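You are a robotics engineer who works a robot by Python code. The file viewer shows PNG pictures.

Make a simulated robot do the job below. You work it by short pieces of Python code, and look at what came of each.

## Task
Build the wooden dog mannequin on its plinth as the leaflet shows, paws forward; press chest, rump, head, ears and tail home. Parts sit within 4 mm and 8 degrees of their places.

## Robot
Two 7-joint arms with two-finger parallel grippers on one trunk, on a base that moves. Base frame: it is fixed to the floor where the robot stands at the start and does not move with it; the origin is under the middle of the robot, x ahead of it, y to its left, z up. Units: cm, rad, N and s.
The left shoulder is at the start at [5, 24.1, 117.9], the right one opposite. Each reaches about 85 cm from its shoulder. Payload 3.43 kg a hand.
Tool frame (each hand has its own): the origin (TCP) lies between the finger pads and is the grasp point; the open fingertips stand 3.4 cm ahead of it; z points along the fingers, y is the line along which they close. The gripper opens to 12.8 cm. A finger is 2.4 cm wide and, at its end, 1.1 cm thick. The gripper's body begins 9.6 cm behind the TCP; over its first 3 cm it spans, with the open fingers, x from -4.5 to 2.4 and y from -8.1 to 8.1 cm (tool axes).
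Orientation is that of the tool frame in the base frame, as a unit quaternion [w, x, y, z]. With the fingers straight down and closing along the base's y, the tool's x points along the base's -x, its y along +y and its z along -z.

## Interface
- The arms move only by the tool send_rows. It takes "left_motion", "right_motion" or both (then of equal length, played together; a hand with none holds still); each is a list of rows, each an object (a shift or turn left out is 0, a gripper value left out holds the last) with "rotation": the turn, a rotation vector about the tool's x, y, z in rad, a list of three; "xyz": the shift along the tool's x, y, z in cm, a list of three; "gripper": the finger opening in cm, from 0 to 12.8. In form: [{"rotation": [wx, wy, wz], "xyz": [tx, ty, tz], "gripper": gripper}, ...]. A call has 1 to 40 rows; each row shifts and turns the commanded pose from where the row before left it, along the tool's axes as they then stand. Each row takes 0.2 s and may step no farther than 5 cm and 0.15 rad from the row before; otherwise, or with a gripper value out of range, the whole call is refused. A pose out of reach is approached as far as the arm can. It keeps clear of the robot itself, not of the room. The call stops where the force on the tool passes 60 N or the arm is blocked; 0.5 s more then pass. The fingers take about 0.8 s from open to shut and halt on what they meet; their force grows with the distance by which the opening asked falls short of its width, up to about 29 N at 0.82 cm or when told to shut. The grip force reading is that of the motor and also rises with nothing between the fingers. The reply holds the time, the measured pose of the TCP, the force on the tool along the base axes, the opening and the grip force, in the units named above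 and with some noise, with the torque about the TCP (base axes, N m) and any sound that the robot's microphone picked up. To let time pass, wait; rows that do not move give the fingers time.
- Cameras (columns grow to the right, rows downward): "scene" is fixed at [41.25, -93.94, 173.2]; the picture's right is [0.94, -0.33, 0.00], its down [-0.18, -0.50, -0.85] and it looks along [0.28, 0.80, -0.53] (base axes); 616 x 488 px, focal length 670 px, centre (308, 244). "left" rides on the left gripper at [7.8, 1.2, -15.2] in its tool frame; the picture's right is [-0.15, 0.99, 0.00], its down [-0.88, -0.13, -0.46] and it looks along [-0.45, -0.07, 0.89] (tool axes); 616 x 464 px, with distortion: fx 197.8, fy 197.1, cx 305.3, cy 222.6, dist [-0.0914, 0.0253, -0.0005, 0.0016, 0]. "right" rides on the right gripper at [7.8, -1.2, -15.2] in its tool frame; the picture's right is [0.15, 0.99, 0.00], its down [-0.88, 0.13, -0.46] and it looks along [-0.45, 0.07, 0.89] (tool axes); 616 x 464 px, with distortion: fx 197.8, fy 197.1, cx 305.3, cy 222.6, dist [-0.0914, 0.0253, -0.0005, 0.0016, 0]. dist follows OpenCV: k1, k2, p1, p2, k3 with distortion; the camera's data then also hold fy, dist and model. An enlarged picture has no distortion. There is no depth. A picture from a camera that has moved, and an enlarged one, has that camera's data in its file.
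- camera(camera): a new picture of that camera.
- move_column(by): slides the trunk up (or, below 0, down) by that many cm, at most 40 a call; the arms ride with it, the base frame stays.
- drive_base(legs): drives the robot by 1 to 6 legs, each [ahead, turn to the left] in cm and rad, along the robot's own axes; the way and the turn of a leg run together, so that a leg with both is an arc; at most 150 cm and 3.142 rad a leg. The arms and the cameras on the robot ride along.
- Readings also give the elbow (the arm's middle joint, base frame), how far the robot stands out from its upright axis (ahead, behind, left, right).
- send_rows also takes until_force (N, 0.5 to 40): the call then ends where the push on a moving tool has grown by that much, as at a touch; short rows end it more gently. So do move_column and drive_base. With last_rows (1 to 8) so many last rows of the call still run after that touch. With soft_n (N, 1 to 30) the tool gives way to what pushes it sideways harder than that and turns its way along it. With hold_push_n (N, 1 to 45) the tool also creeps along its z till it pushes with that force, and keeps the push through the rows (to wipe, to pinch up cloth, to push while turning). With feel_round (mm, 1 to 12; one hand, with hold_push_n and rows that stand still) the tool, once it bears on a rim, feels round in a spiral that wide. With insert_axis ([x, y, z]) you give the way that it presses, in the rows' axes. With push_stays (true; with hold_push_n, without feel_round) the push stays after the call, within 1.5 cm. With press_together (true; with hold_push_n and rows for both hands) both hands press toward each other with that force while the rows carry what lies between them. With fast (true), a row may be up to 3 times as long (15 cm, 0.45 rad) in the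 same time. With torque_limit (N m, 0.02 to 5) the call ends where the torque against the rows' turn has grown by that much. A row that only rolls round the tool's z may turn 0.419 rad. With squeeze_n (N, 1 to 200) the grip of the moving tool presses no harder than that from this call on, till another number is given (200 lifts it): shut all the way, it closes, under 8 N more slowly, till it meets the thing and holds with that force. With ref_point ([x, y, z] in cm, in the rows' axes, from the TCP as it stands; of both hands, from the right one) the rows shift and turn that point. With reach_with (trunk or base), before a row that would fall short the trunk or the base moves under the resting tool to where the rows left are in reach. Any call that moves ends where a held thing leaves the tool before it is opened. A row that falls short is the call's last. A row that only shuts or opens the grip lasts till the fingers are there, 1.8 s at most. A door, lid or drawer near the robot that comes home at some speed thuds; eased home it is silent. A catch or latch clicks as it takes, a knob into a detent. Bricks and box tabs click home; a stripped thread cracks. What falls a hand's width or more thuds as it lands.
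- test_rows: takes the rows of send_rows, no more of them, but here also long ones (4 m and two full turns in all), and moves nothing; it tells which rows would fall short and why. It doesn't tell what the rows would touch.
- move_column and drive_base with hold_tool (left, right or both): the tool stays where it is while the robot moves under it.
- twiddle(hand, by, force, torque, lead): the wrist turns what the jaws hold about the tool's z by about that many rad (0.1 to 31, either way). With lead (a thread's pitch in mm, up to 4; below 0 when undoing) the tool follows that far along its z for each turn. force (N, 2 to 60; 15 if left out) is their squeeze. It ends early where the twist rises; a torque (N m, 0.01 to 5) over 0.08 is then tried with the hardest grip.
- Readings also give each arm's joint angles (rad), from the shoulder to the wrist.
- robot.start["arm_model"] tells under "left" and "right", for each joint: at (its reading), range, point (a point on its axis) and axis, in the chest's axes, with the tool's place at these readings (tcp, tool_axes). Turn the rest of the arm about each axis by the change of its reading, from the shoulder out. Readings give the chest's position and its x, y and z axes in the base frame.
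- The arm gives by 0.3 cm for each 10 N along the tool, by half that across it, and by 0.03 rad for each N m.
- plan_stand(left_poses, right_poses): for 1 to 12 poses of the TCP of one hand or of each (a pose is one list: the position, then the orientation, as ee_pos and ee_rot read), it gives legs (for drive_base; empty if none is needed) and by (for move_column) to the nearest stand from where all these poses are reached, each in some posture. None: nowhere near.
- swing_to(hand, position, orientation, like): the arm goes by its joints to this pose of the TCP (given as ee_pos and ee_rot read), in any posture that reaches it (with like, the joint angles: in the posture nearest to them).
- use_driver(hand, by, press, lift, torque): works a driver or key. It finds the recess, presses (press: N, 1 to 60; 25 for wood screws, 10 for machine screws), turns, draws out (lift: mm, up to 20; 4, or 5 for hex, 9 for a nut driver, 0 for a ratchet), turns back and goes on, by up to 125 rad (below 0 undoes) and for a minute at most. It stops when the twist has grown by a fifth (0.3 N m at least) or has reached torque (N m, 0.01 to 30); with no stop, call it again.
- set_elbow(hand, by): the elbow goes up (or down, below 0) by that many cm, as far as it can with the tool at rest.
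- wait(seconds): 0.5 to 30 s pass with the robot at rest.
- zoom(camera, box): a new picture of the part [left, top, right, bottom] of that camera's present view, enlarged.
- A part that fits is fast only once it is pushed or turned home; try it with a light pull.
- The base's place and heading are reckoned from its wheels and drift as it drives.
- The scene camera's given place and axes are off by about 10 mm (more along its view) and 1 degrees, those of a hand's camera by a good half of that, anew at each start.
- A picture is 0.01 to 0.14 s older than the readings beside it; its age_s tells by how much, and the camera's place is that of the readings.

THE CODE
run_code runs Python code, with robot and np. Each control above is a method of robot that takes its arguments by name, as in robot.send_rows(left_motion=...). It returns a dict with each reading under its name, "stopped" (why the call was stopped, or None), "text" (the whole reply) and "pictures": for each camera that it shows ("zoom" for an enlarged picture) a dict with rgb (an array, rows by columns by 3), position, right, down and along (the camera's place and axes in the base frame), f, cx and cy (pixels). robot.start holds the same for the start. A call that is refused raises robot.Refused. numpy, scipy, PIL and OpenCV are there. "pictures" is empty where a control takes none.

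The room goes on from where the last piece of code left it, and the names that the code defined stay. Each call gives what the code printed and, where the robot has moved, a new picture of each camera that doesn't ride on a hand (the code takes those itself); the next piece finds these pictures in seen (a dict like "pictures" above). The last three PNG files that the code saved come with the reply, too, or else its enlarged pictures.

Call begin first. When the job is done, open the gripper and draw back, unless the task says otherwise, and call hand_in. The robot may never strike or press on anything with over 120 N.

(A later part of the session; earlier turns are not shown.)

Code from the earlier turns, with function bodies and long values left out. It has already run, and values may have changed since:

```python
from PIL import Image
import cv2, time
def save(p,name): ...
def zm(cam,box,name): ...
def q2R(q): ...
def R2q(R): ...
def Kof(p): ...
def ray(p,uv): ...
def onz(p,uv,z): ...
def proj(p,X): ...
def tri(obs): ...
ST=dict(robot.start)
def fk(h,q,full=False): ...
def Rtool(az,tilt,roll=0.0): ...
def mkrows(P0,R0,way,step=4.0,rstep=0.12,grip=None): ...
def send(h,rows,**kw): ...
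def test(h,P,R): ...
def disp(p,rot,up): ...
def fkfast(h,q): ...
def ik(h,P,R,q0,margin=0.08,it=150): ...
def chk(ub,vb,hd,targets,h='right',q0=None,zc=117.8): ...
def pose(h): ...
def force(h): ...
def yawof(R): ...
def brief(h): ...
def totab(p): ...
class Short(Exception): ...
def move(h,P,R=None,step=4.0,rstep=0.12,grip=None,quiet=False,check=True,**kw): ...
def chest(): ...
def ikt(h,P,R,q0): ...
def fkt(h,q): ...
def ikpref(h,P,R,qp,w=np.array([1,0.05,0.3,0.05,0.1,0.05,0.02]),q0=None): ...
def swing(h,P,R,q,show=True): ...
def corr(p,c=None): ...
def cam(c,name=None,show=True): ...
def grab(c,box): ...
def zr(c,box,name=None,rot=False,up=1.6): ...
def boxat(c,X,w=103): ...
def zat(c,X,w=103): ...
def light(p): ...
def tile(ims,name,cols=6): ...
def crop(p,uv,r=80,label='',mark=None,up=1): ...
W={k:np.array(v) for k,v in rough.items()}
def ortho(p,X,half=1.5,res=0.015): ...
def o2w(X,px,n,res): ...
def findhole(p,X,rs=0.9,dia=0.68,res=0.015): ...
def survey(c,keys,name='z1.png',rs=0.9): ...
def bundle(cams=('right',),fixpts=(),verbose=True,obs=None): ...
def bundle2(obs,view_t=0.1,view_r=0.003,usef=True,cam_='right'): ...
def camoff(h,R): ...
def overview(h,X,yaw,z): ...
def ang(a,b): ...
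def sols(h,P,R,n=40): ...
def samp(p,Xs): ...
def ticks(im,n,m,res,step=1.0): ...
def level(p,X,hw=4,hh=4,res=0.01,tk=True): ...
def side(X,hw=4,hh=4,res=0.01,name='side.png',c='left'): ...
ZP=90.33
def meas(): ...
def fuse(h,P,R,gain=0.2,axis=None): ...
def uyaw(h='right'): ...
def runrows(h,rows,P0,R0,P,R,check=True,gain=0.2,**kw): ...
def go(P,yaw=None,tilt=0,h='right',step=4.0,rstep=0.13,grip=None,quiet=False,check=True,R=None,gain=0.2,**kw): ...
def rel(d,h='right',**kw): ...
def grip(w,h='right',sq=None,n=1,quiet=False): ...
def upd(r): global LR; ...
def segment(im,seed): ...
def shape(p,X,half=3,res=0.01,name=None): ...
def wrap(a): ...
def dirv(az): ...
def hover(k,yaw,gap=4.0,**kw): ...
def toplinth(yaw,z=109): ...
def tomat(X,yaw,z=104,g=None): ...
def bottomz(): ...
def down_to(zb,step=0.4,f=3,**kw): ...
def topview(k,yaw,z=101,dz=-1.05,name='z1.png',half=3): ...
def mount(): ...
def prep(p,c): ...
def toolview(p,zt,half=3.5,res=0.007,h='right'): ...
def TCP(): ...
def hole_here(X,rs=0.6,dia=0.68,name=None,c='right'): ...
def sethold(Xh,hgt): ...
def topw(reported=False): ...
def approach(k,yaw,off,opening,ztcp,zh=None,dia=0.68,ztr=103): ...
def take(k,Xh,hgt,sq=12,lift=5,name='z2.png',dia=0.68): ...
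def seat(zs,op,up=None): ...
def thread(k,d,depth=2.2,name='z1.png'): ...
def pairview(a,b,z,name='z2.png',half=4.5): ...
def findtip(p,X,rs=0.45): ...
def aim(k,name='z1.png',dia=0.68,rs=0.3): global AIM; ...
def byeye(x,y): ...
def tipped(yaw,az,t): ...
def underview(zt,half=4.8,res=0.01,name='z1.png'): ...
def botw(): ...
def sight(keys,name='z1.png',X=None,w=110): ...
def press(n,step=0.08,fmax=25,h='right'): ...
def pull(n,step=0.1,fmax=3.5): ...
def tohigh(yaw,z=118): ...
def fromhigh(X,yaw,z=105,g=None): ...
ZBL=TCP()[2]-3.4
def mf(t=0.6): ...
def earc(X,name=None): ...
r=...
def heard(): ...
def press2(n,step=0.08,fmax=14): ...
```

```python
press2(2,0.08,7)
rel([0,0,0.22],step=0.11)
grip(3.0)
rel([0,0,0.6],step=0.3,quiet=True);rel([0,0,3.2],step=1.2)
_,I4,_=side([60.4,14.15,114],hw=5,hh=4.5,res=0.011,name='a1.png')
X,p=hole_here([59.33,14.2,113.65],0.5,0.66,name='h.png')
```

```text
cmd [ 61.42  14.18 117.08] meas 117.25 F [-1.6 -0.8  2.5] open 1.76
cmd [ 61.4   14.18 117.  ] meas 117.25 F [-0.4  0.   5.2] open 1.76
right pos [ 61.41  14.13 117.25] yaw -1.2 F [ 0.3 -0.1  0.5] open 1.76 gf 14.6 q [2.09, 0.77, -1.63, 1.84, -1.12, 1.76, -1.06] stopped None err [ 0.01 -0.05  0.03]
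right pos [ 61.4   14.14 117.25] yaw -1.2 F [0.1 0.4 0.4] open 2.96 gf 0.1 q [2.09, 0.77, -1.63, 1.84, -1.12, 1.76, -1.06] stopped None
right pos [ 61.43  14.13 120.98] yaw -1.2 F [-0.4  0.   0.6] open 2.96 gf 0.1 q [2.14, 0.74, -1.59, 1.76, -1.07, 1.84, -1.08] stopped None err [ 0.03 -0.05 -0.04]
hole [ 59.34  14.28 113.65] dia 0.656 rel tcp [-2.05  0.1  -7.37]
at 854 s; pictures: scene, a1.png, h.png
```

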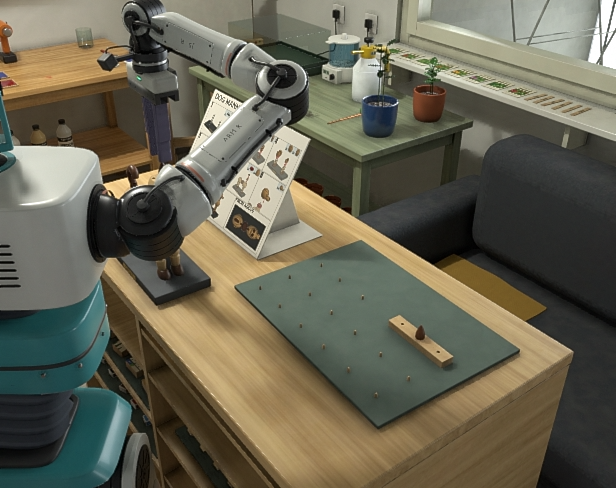

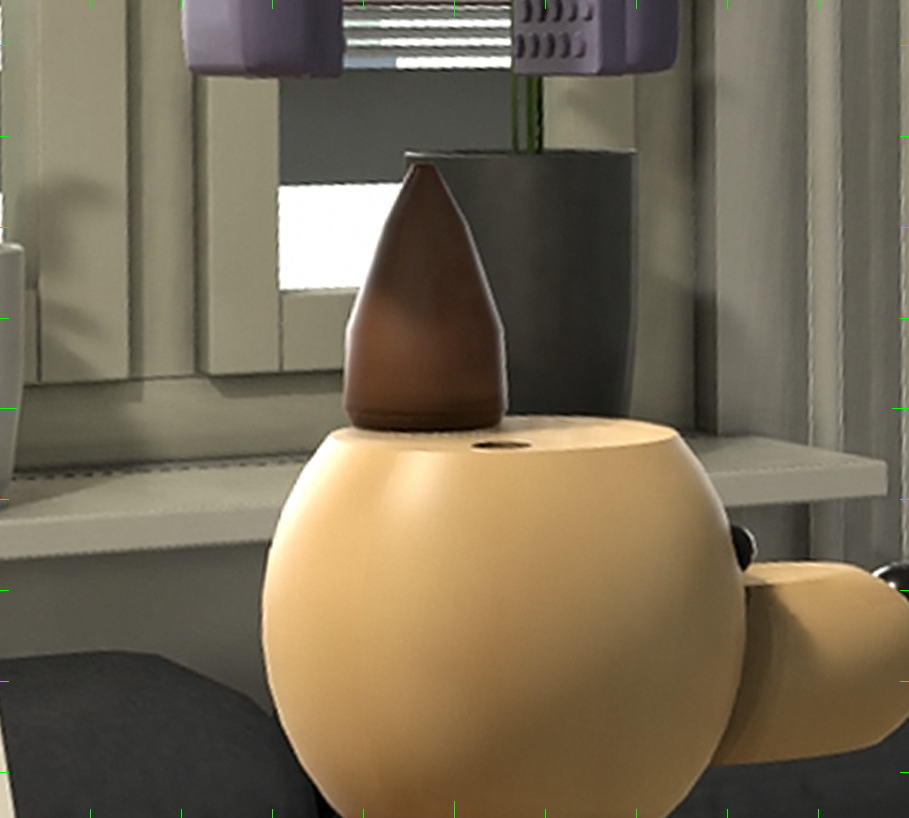

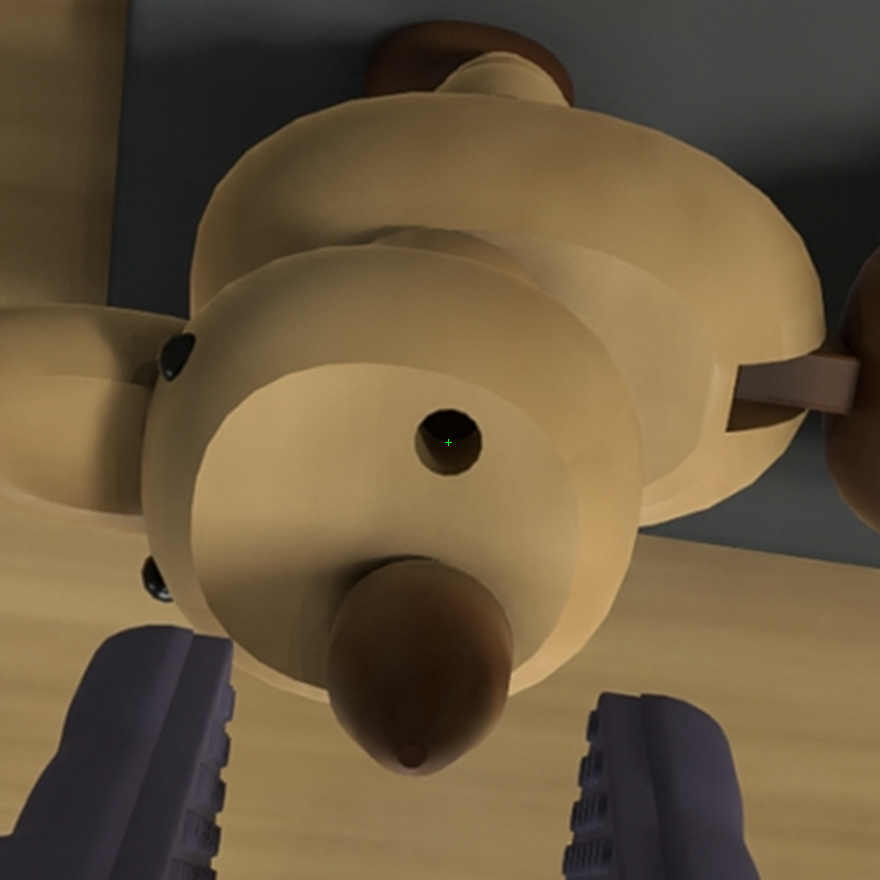

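```python
go([61.4,14.15,121.6],-1.2,quiet=True)
go([63,4,121],-20,quiet=True)
fromhigh([89.26,-33.28],-91,z=101,g=3.6)
E2=earc([89.26,-33.28],'e2.png')
T=np.array([E2[0],E2[1]-0.03])
go([*T,96],-91,step=2.5,quiet=True,grip=3.0)
go([*T,94.0],-91,step=0.5,until_force=4)
go([*T,94.0],-91,step=0.5)
cam('right',show=False);z=zat('right',[*T,91.5],90);Image.fromarray(z['rgb']).save('rz.png')
E2b=earc(E2,'e1.png')
```

```text
ear [ 89.18 -33.2   90.89] dia 1.87 rel tcp [ -0.11   0.08 -10.12]
right pos [ 89.32 -33.11  93.94] yaw -90.8 F [-0.5  0.9 -0.4] open 2.97 gf 0.0 q [1.73, 2.04, -1.8, 1.52, -1.64, 1.48, -1.12] stopped None err [ 0.14  0.12 -0.06]
right pos [ 89.32 -33.1   93.95] yaw -90.8 F [ 0.6 -1.1 -0.1] open 2.97 gf 0.1 q [1.73, 2.04, -1.8, 1.52, -1.64, 1.48, -1.12] stopped None err [ 0.14  0.13 -0.05]
ear [ 89.3  -33.16  90.89] dia 1.71 rel tcp [ 0.09  0.04 -3.1 ]
at 864 s; pictures: scene, e2.png, rz.png, e1.png
```

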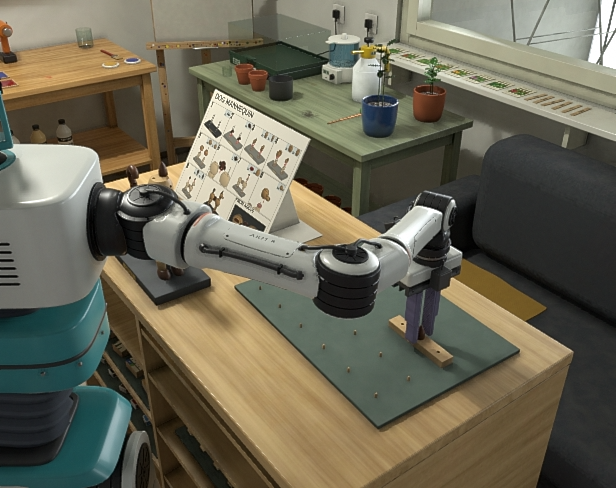

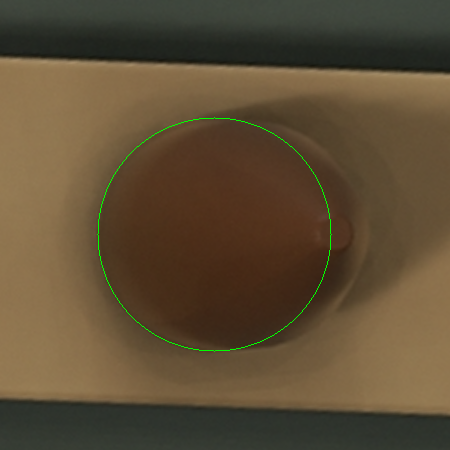

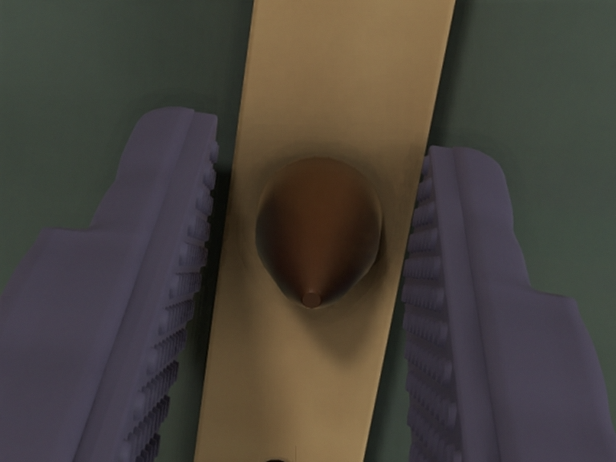

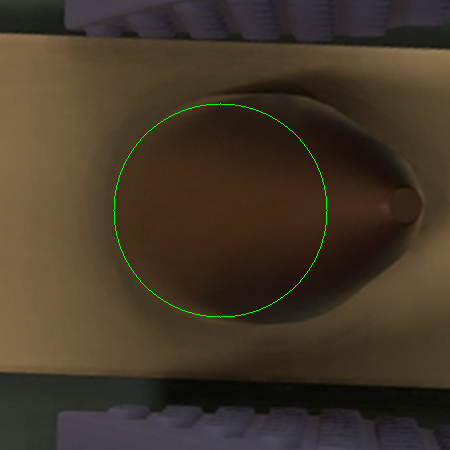

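```python
rel([0.09,-0.08,0])
cam('right',show=False);z=zat('right',TCP()+[0,0,-2.5],90);Image.fromarray(z['rgb']).save('r0.png')
grip(0,sq=16,n=2)
for i in range(4):
    rel([0,0,0.35],quiet=True);print(pose('right')[0].round(2),force('right').round(1),ST['right_opening'])
    if force('right')[2]<-4:break
else:
    rel([0,0,2.1],step=1)
    Xh,ph=hole_here([89.26,-33.28,ZBL],0.5,0.66,name='h.png')
    z=zat('right',TCP()+[0,0,-2.5],90);Image.fromarray(z['rgb']).save('r1.png')
```

```text
right pos [ 89.25 -33.41  94.  ] yaw -90.8 F [-0.   0.9 -0.2] open 2.97 gf 0.0 q [1.73, 2.04, -1.8, 1.51, -1.63, 1.48, -1.13] stopped None err [-0.05 -0.13  0.01]
right pos [ 89.25 -33.4   93.99] yaw -91.1 F [-0.2  0.9  0.9] open 1.75 gf 13.7 q [1.73, 2.04, -1.8, 1.51, -1.64, 1.48, -1.12] stopped None
[ 89.34 -33.24  94.43] [ 0.4  0.3 -0.8] 1.75
[ 89.26 -33.36  94.73] [0.3 0.1 0.7] 1.75
[ 89.23 -33.23  95.16] [-0.3 -0.1 -0.5] 1.75
[ 89.23 -33.25  95.35] [ 0.1 -0.1  1. ] 1.75
right pos [ 89.18 -33.27  97.61] yaw -91.1 F [-0.   0.9  0.2] open 1.75 gf 14.3 q [1.7, 2.05, -1.67, 1.53, -1.64, 1.59, -1.12] stopped None err [-0.12  0.01  0.12]
hole [ 89.31 -33.28  90.39] dia 0.659 rel tcp [ 0.01  0.   -7.1 ]
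at 870 s; pictures: scene, r0.png, h.png, r1.png
```

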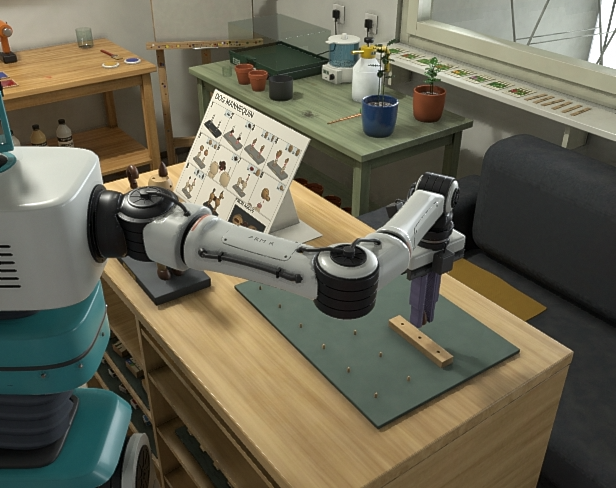

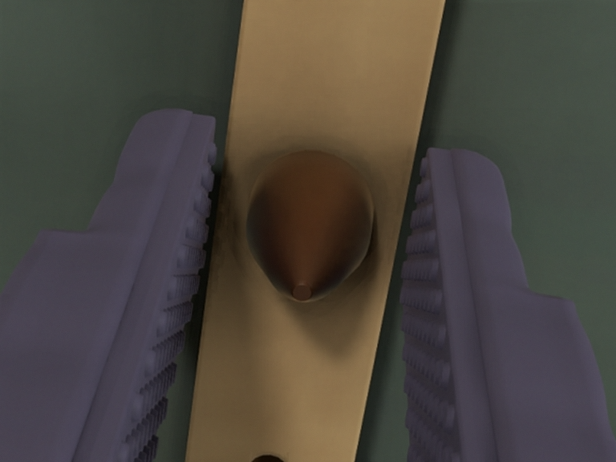

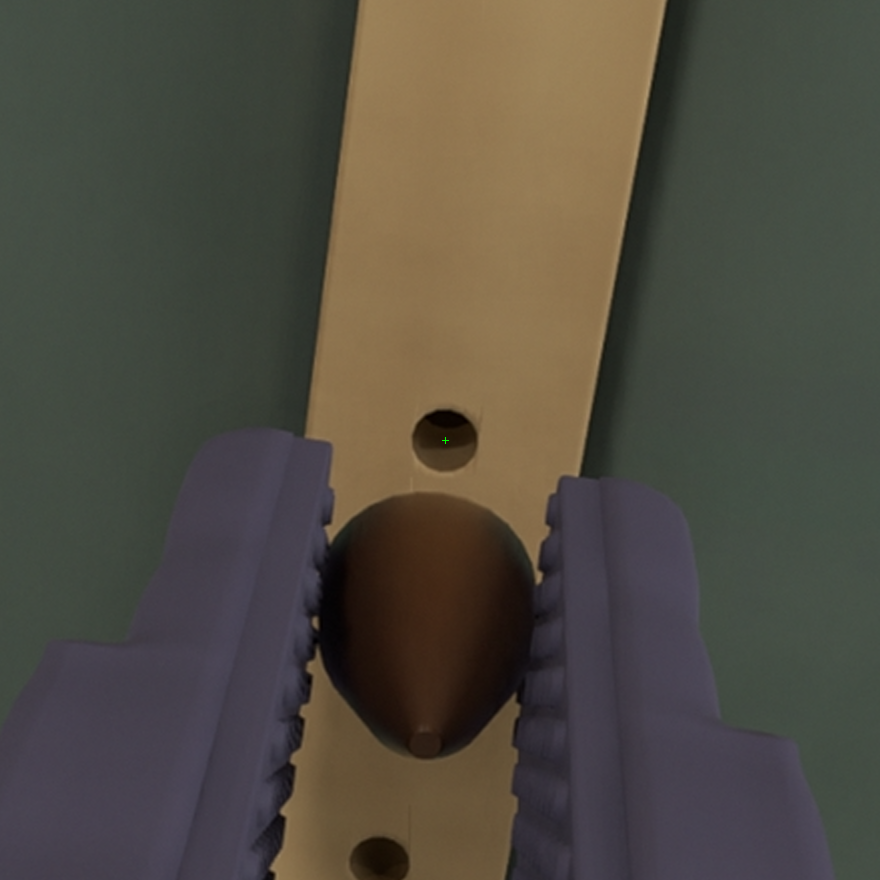

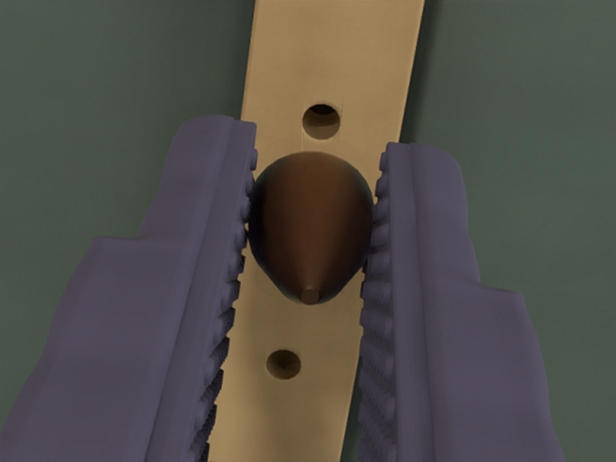

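```python
tohigh(-1.2,z=121)
go([59.2,9,121],-1.2,quiet=True)
go([59.33,14.22,120.7],-1.2,step=1.5)
X,p=hole_here([59.33,14.22,113.65],0.5,0.66,name='h.png')
_,I4,_=side([59.35,14.2,115.5],hw=3.5,hh=3.5,res=0.008,name='a1.png')
```

```text
right pos [ 59.33  14.12 120.79] yaw -1.4 F [-0.6  0.3  0.1] open 1.75 gf 13.8 q [2.14, 0.71, -1.58, 1.81, -1.06, 1.81, -1.01] stopped None err [-0.   -0.1   0.09]
hole [ 59.35  14.2  113.65] dia 0.655 rel tcp [ 0.02 -0.   -7.07]
at 877 s; pictures: scene, h.png, a1.png
```

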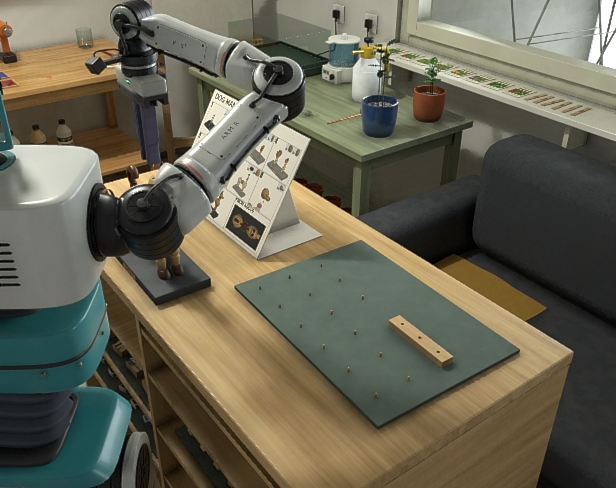

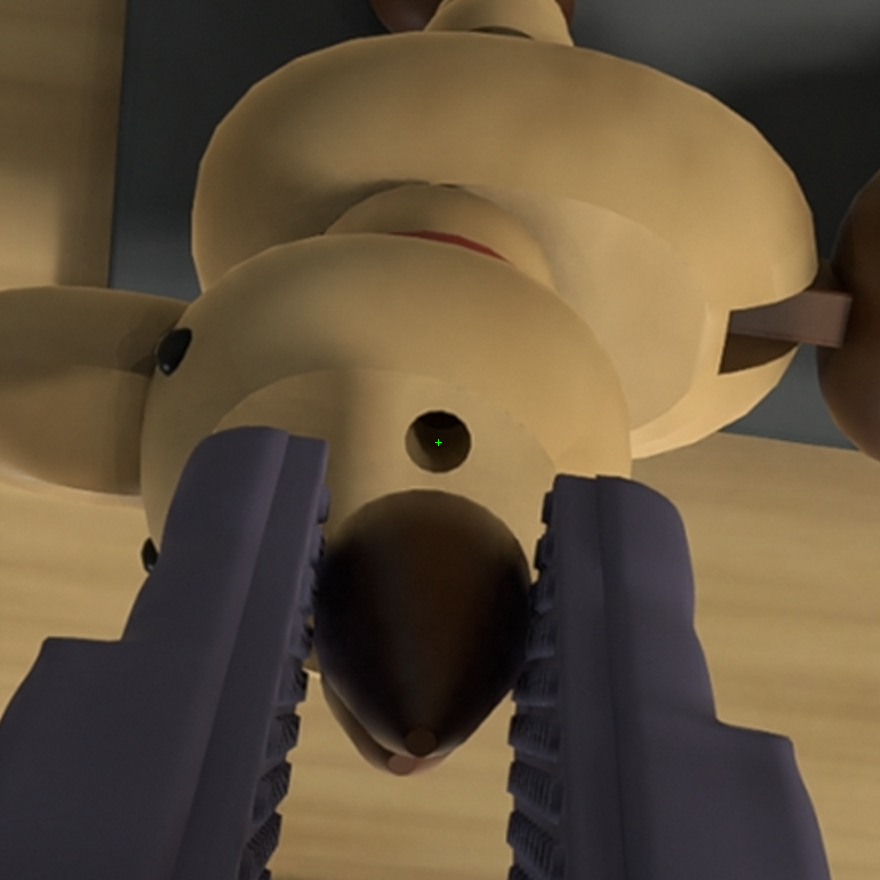

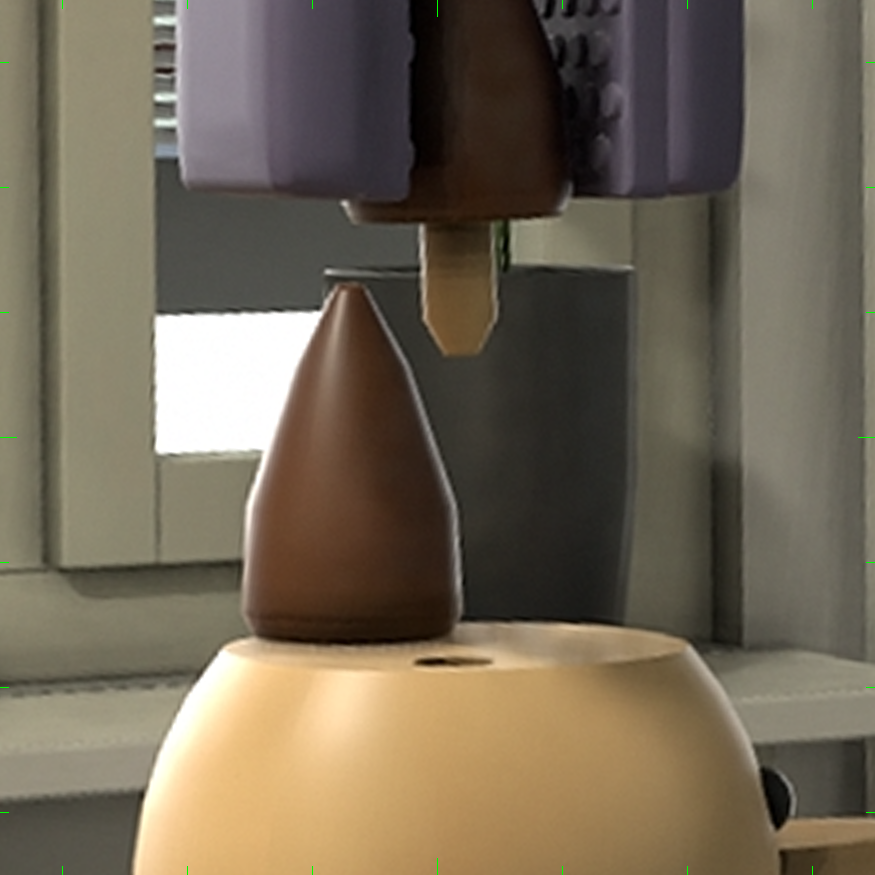

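```python
rel([0.0,0.04,0],quiet=True)
rel([0,0,118.6-TCP()[2]],step=0.35,until_force=3)
_,I4,_=side([59.35,14.2,114.5],hw=2.5,hh=2,res=0.006,name='a1.png')
```

```text
right pos [ 59.43  14.24 118.54] yaw -1.4 F [-0.4  0.6  0.1] open 1.75 gf 13.9 q [2.1, 0.73, -1.59, 1.86, -1.09, 1.77, -1.0] stopped None err [ 0.1  -0.   -0.06]
at 880 s; pictures: scene, a1.png
```

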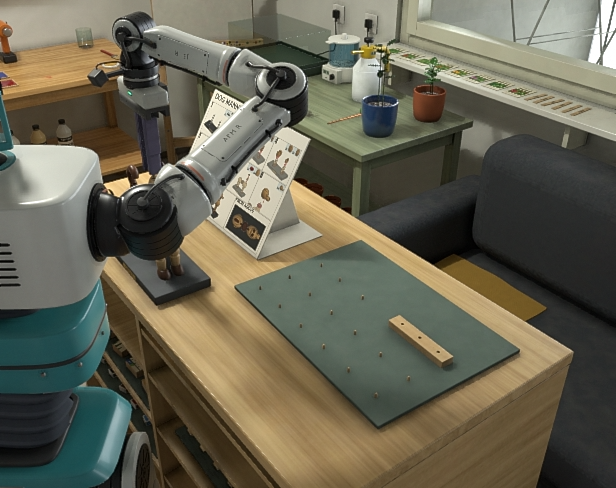

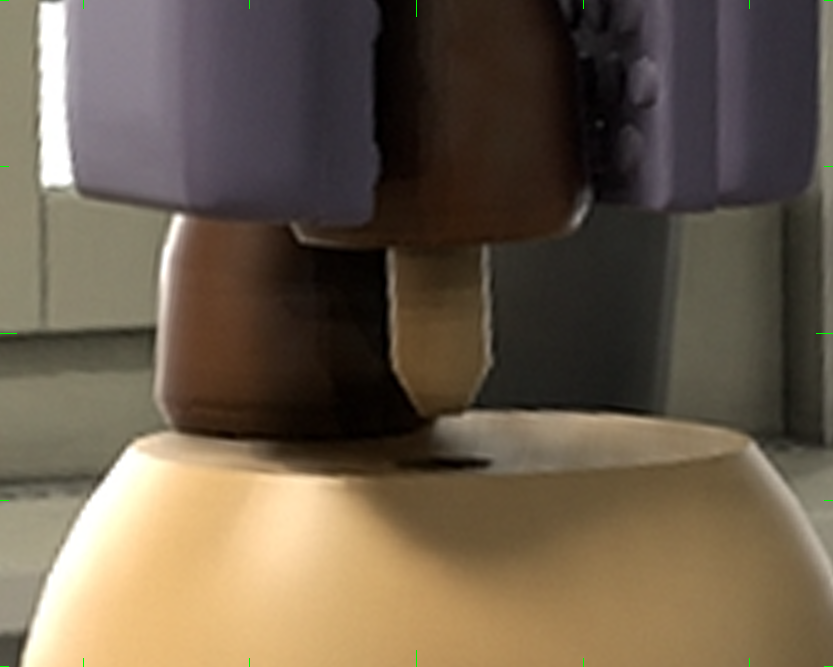

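```python
r=rel([0,0,-0.7],step=0.12,until_force=3)
if not r['stopped']:
    r=rel([0,0,-0.4],step=0.1,until_force=3)
_,I4,_=side([59.35,14.2,114.5],hw=2.5,hh=2,res=0.006,name='a0.png')
if not r['stopped']:
    press2(12,0.08,10)
    _,I4,_=side([59.35,14.2,114.5],hw=2.5,hh=2,res=0.006,name='a1.png')
```

```text
right pos [ 59.31  14.34 117.88] yaw -1.4 F [0.1 0.4 0.1] open 1.75 gf 13.8 q [2.09, 0.74, -1.59, 1.87, -1.1, 1.76, -0.99] stopped None err [-0.01  0.1  -0.02]
right pos [ 59.31  14.32 117.59] yaw -1.5 F [ 0.3  0.2 -0.1] open 1.75 gf 14.0 q [2.1, 0.74, -1.61, 1.88, -1.1, 1.74, -1.0] stopped None err [-0.02  0.08  0.09]
cmd [ 59.33  14.24 117.42] meas 117.44 F [-0.6 -0.5  1.6] open 1.75
cmd [ 59.33  14.24 117.34] meas 117.32 F [ 0.4 -0.   0. ] open 1.75
cmd [ 59.33  14.24 117.26] meas 117.24 F [-0.1 -0.3 -0.3] open 1.75
cmd [ 59.33  14.24 117.18] meas 117.24 F [ 0.5  0.  -0.7] open 1.75
  >> heard : snap
cmd [ 59.33  14.24 117.1 ] meas 117.20 F [-0.8  0.1  2. ] open 1.75
at 885 s; pictures: scene, a0.png, a1.png
```

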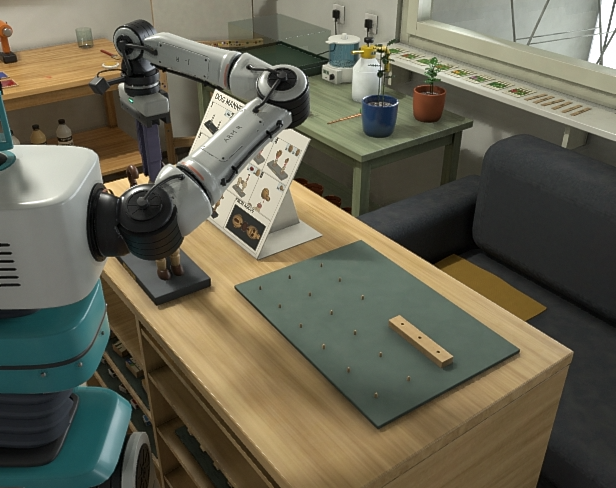

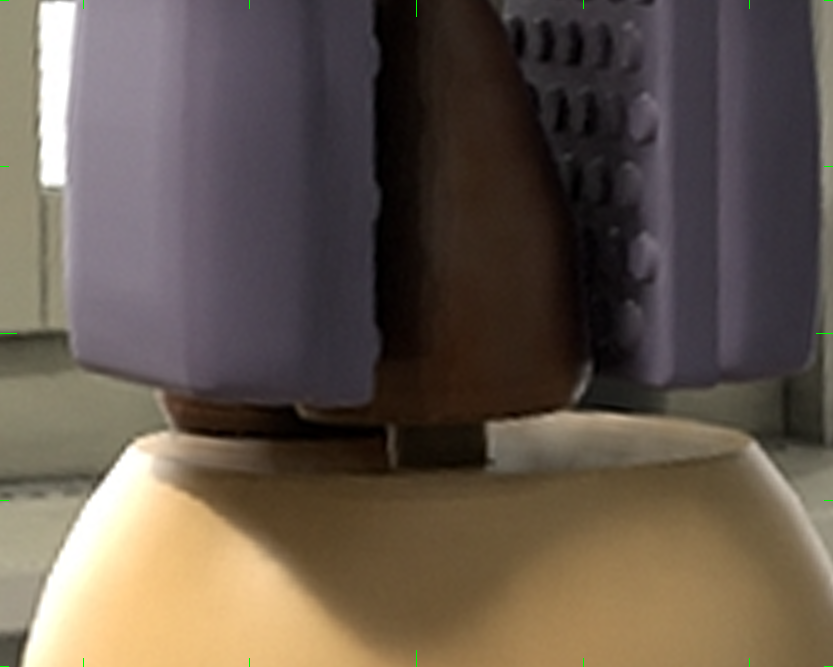

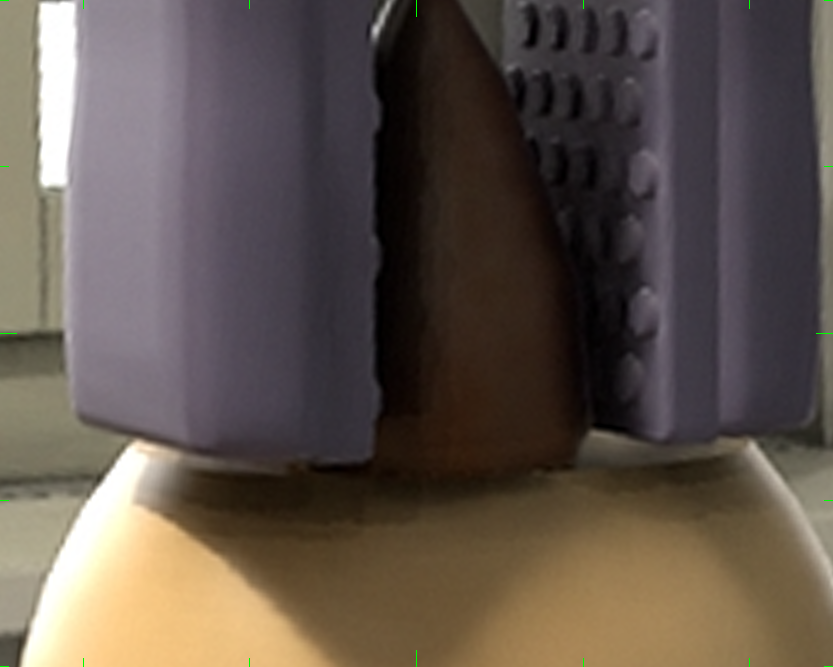

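```python
press2(2,0.08,6)
rel([0,0,0.24],step=0.12)
grip(3.0)
rel([0,0,0.6],step=0.3,quiet=True);rel([0,0,3.8],step=1.2)
_,I4,_=side([60.4,14.15,112.5],hw=6,hh=5.5,res=0.012,name='a1.png')
cam('right',show=False);z=zat('right',[60.4,14.2,114],130);Image.fromarray(z['rgb']).save('rz.png')
```

```text
cmd [ 59.33  14.24 117.02] meas 117.20 F [ 0.7 -0.1  2.2] open 1.75
cmd [ 59.33  14.24 116.94] meas 117.20 F [-0.1 -0.5  5.3] open 1.76
right pos [ 59.27  14.32 117.2 ] yaw -1.4 F [-0.4  0.1  0.5] open 1.75 gf 14.2 q [2.09, 0.74, -1.61, 1.89, -1.11, 1.74, -0.99] stopped None err [-0.06  0.08  0.02]
right pos [ 59.29  14.33 117.19] yaw -1.5 F [ 0.7  0.7 -0.9] open 2.97 gf 0.1 q [2.09, 0.74, -1.62, 1.88, -1.1, 1.74, -1.0] stopped None
right pos [ 59.37  14.36 121.57] yaw -1.5 F [0.3 0.4 0.6] open 2.97 gf 0.0 q [2.15, 0.7, -1.57, 1.78, -1.04, 1.83, -1.02] stopped None err [ 0.04  0.12 -0.01]
at 889 s; pictures: scene, a1.png, rz.png
```

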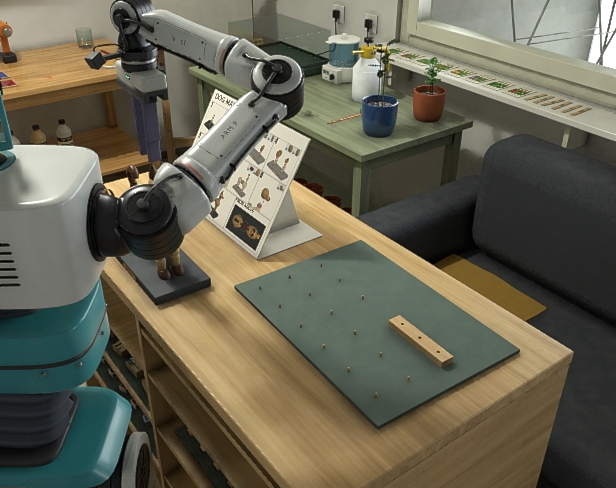

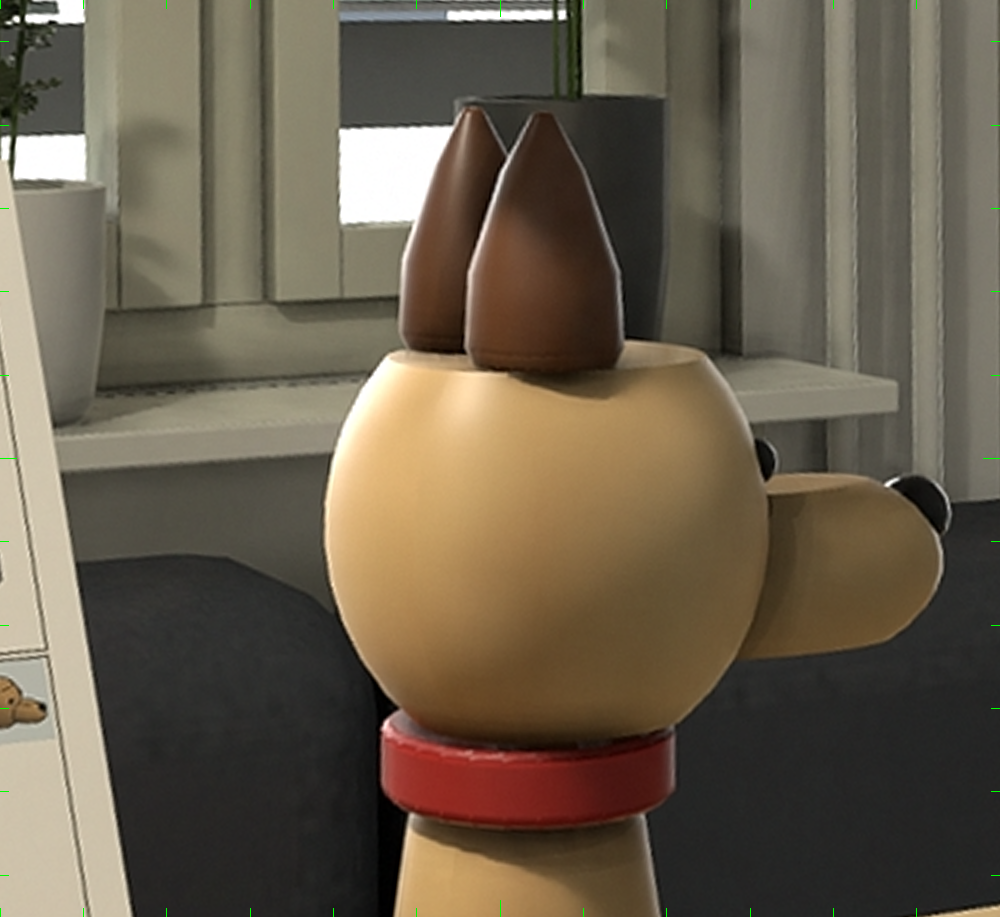

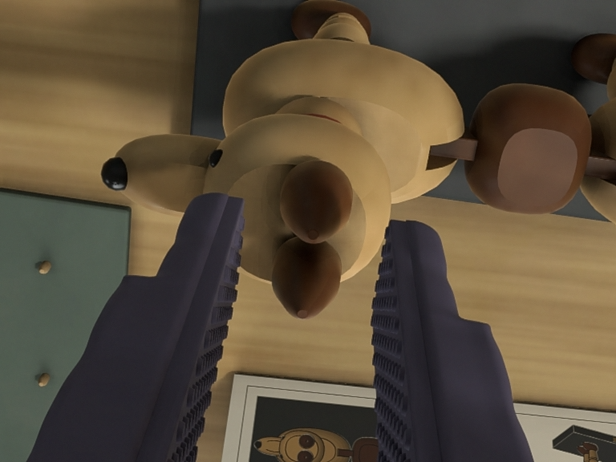

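```python
go([60.5,13.5,121.6],-91,quiet=True,grip=9)
print(brief('right'))
p0=cam('right',show=False);z=zat('right',[60.6,21.6,104],230);Image.fromarray(z['rgb']).save('rz.png')
z=zat('right',[60.6,21.6,104],110);Image.fromarray(ticks(ortho(z,[60.6,21.6,104.3],6,0.012),1000,1000,0.012)).save('top.png')
go([41,24,106],h='left',R=Rtool(-12,108,180),quiet=True)
go([41,22,101],h='left',R=Rtool(-2,108,180))
p,im,rt=side([60.6,21.0,103],hw=16,hh=15,res=0.028,name='a1.png');print(p['position'])
```

```text
right pos [ 60.48  13.51 121.49] yaw -91.1 F [ 0.1  0.8 -0.6] open 8.96 gf 0.0 q [2.36, 0.72, -1.84, 1.79, -0.95, 1.72, 0.44] stopped None
left pos [ 40.98  21.91 101.18] yaw 178.0 F [-0.8 -0.4  0.9] open 12.8 gf 0.0 q [-0.34, 0.48, -0.45, 2.1, -0.61, 0.48, -2.22] stopped None err [-0.02 -0.09  0.18]
[ 24.099  21.372 103.763]
at 894 s; pictures: scene, rz.png, top.png, a1.png
```

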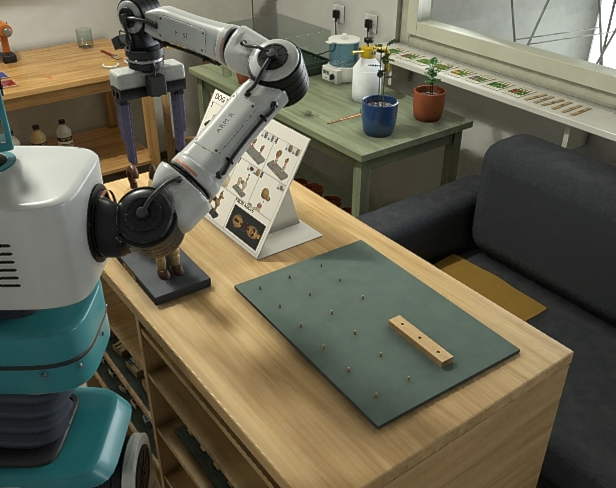

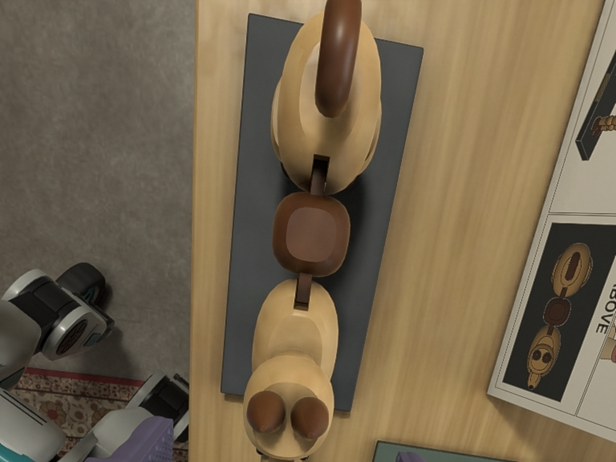

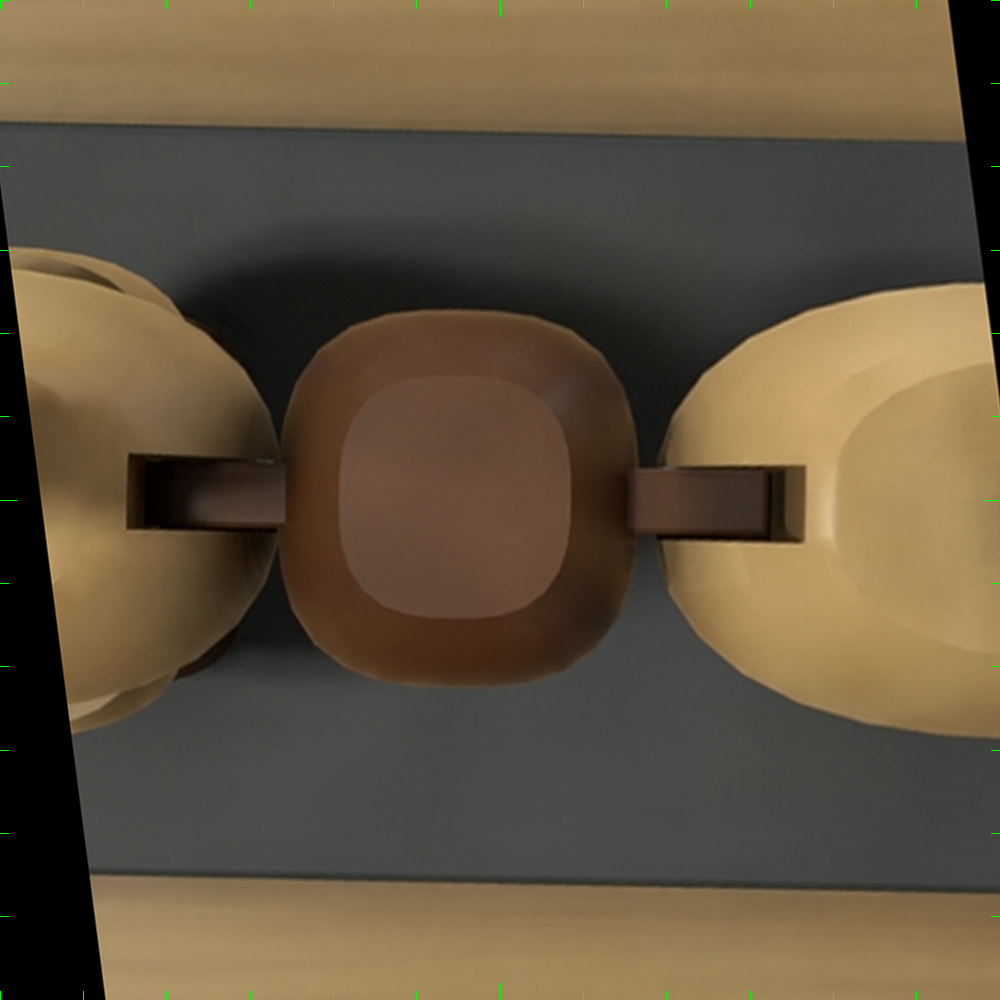

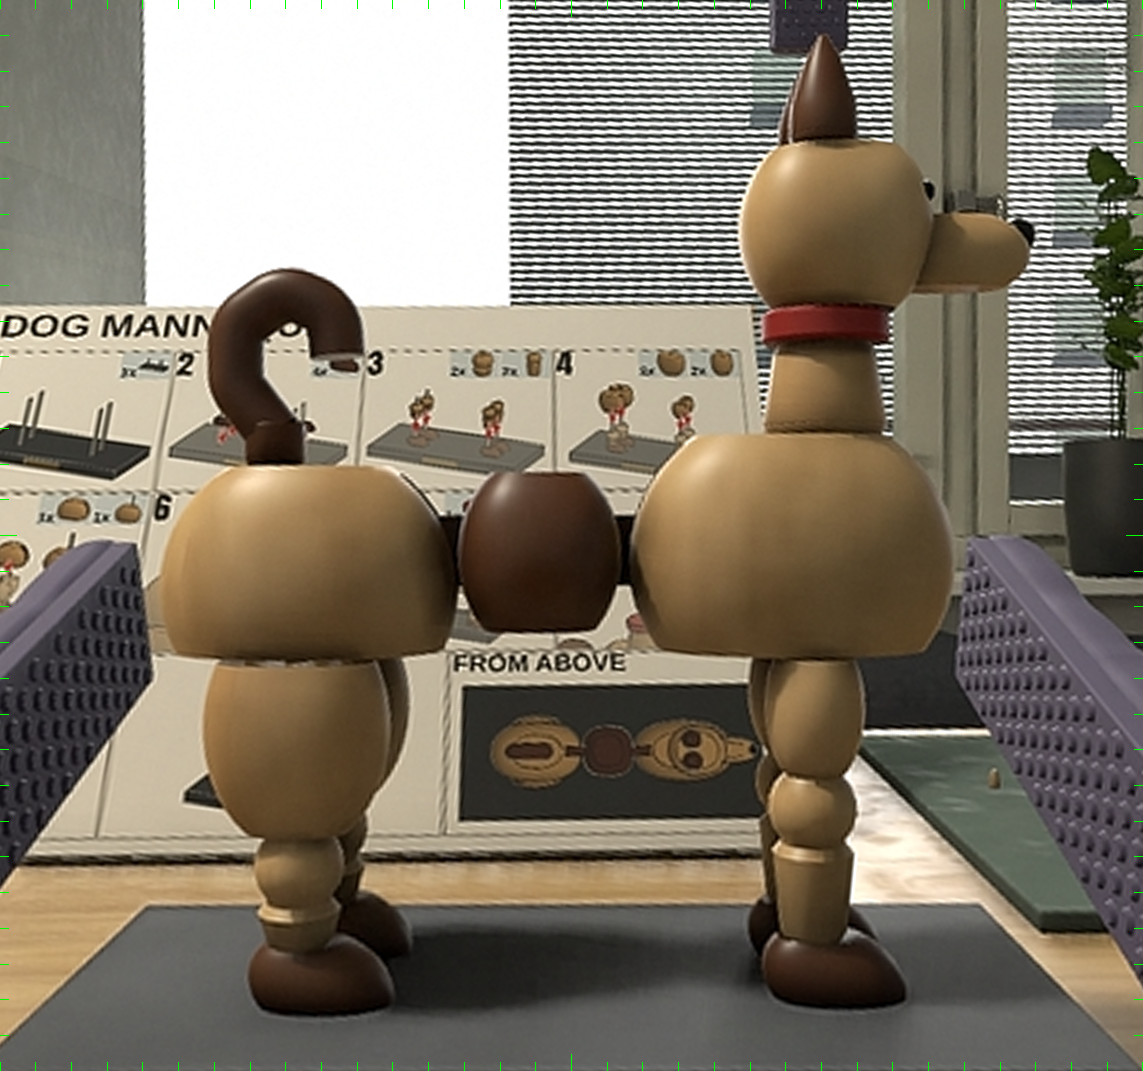

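```python
go([62,2,121],-60,quiet=True,grip=12.8)
go([68.0,-3,112],-1.2,quiet=True)
go([68.0,-3,103],-1.2)
p0=cam('right',show=False);print(p0['position'])
X=np.array([60.45,14.0,ZP+0.6]);z=zat('right',X,110)
im=ortho(z,X,5,0.011).copy();n=im.shape[0]
def w2o(X,P,n,res): return (int(round((n-1)/2-(P[1]-X[1])/res)),int(round((n-1)/2-(P[0]-X[0])/res)))
im=np.clip(255*(im/255.)**0.7,0,255).astype(np.uint8)
for k in ('bFN','bFF'):
    for da in (-8,0,8):
        cv2.line(im,w2o(X,W[k],n,0.011),w2o(X,W[k][:2]+3.3*np.array(dirv(-91.2+da))[:2],n,0.011),(0,255,0) if da==0 else (255,255,0),1)
Image.fromarray(im).save('a0.png')
z=zat('right',[60.5,18,97],260);Image.fromarray(z['rgb']).resize((1232,928),Image.BICUBIC).save('a1.png')
```

```text
right pos [ 68.05  -3.04 103.07] yaw -1.2 F [0.1 0.8 0.5] open 12.79 gf 0.0 q [1.95, 1.52, -1.8, 2.34, -1.45, 1.66, -1.34] stopped None err [ 0.05 -0.04  0.07]
[ 60.042  -3.16  117.848]
at 899 s; pictures: scene, a0.png, a1.png
```

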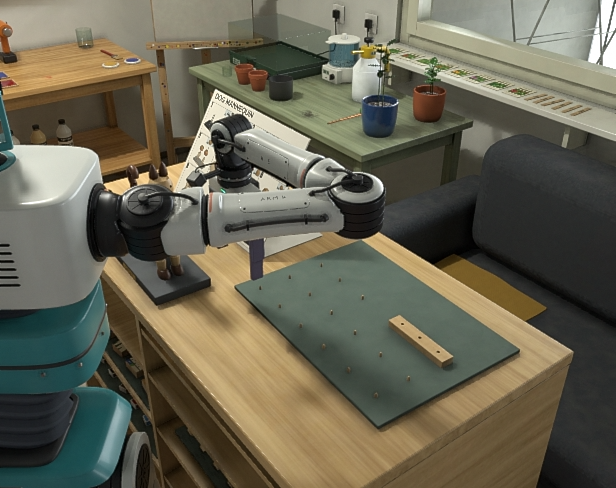

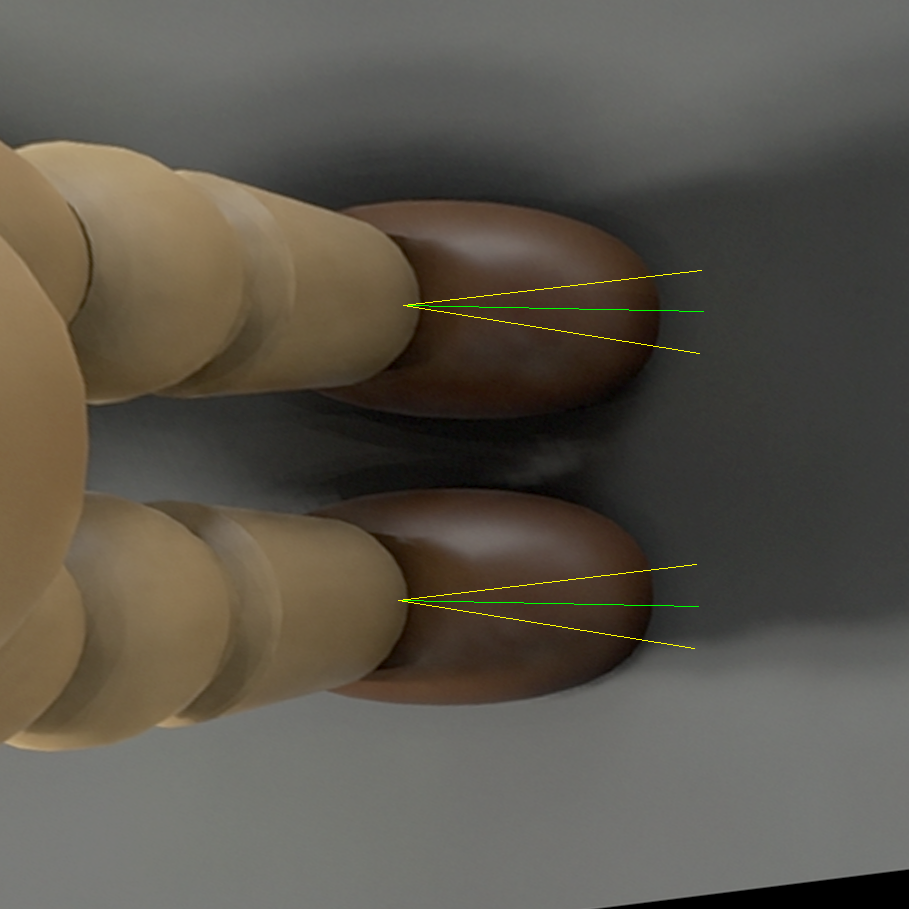

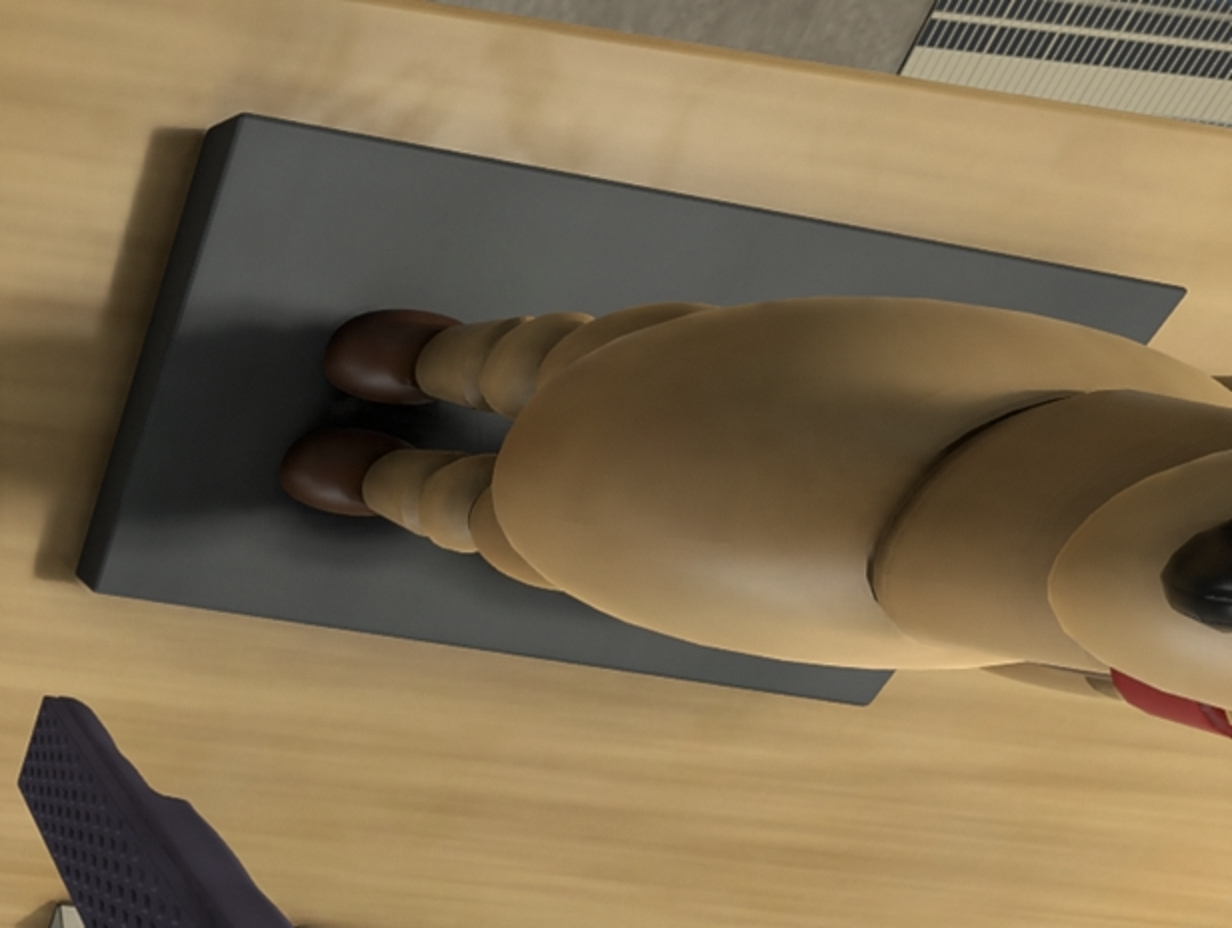

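```python
go([72,-12,110],-40,quiet=True)
go([44,22,116],h='left',R=Rtool(-2,118,180))
p0=cam('left',show=False);print(p0['position'])
outs=[]
for X,ks in (([60.75,27.8,ZP+0.6],('bRN','bRF')),([60.45,13.8,ZP+0.6],('bFN','bFF'))):
    X=np.array(X);z=zat('left',X,80)
    im=ortho(z,X,4.5,0.014).copy();n=im.shape[0]
    im=np.clip(255*(im/255.)**0.7,0,255).astype(np.uint8)
    for k in ks:
        for da in (-8,0,8):
            cv2.line(im,w2o(X,W[k],n,0.014),w2o(X,W[k][:2]+3.3*np.array(dirv(-91.2+da))[:2],n,0.014),(0,255,0) if da==0 else (255,255,0),1)
    outs.append(im)
Image.fromarray(np.hstack(outs)).save('a0.png')
z=zat('left',[60.6,21.5,102],260);Image.fromarray(z['rgb']).resize((1232,928),Image.BICUBIC).save('a1.png')
```

```text
left pos [ 43.85  21.91 115.99] yaw 178.0 F [ 0.  -0.3 -0.1] open 12.8 gf 0.1 q [-0.05, 0.49, -0.59, 2.34, -0.61, 0.15, -2.06] stopped None err [-0.15 -0.09 -0.01]
[ 26.855  21.377 115.754]
at 902 s; pictures: scene, a0.png, a1.png
```

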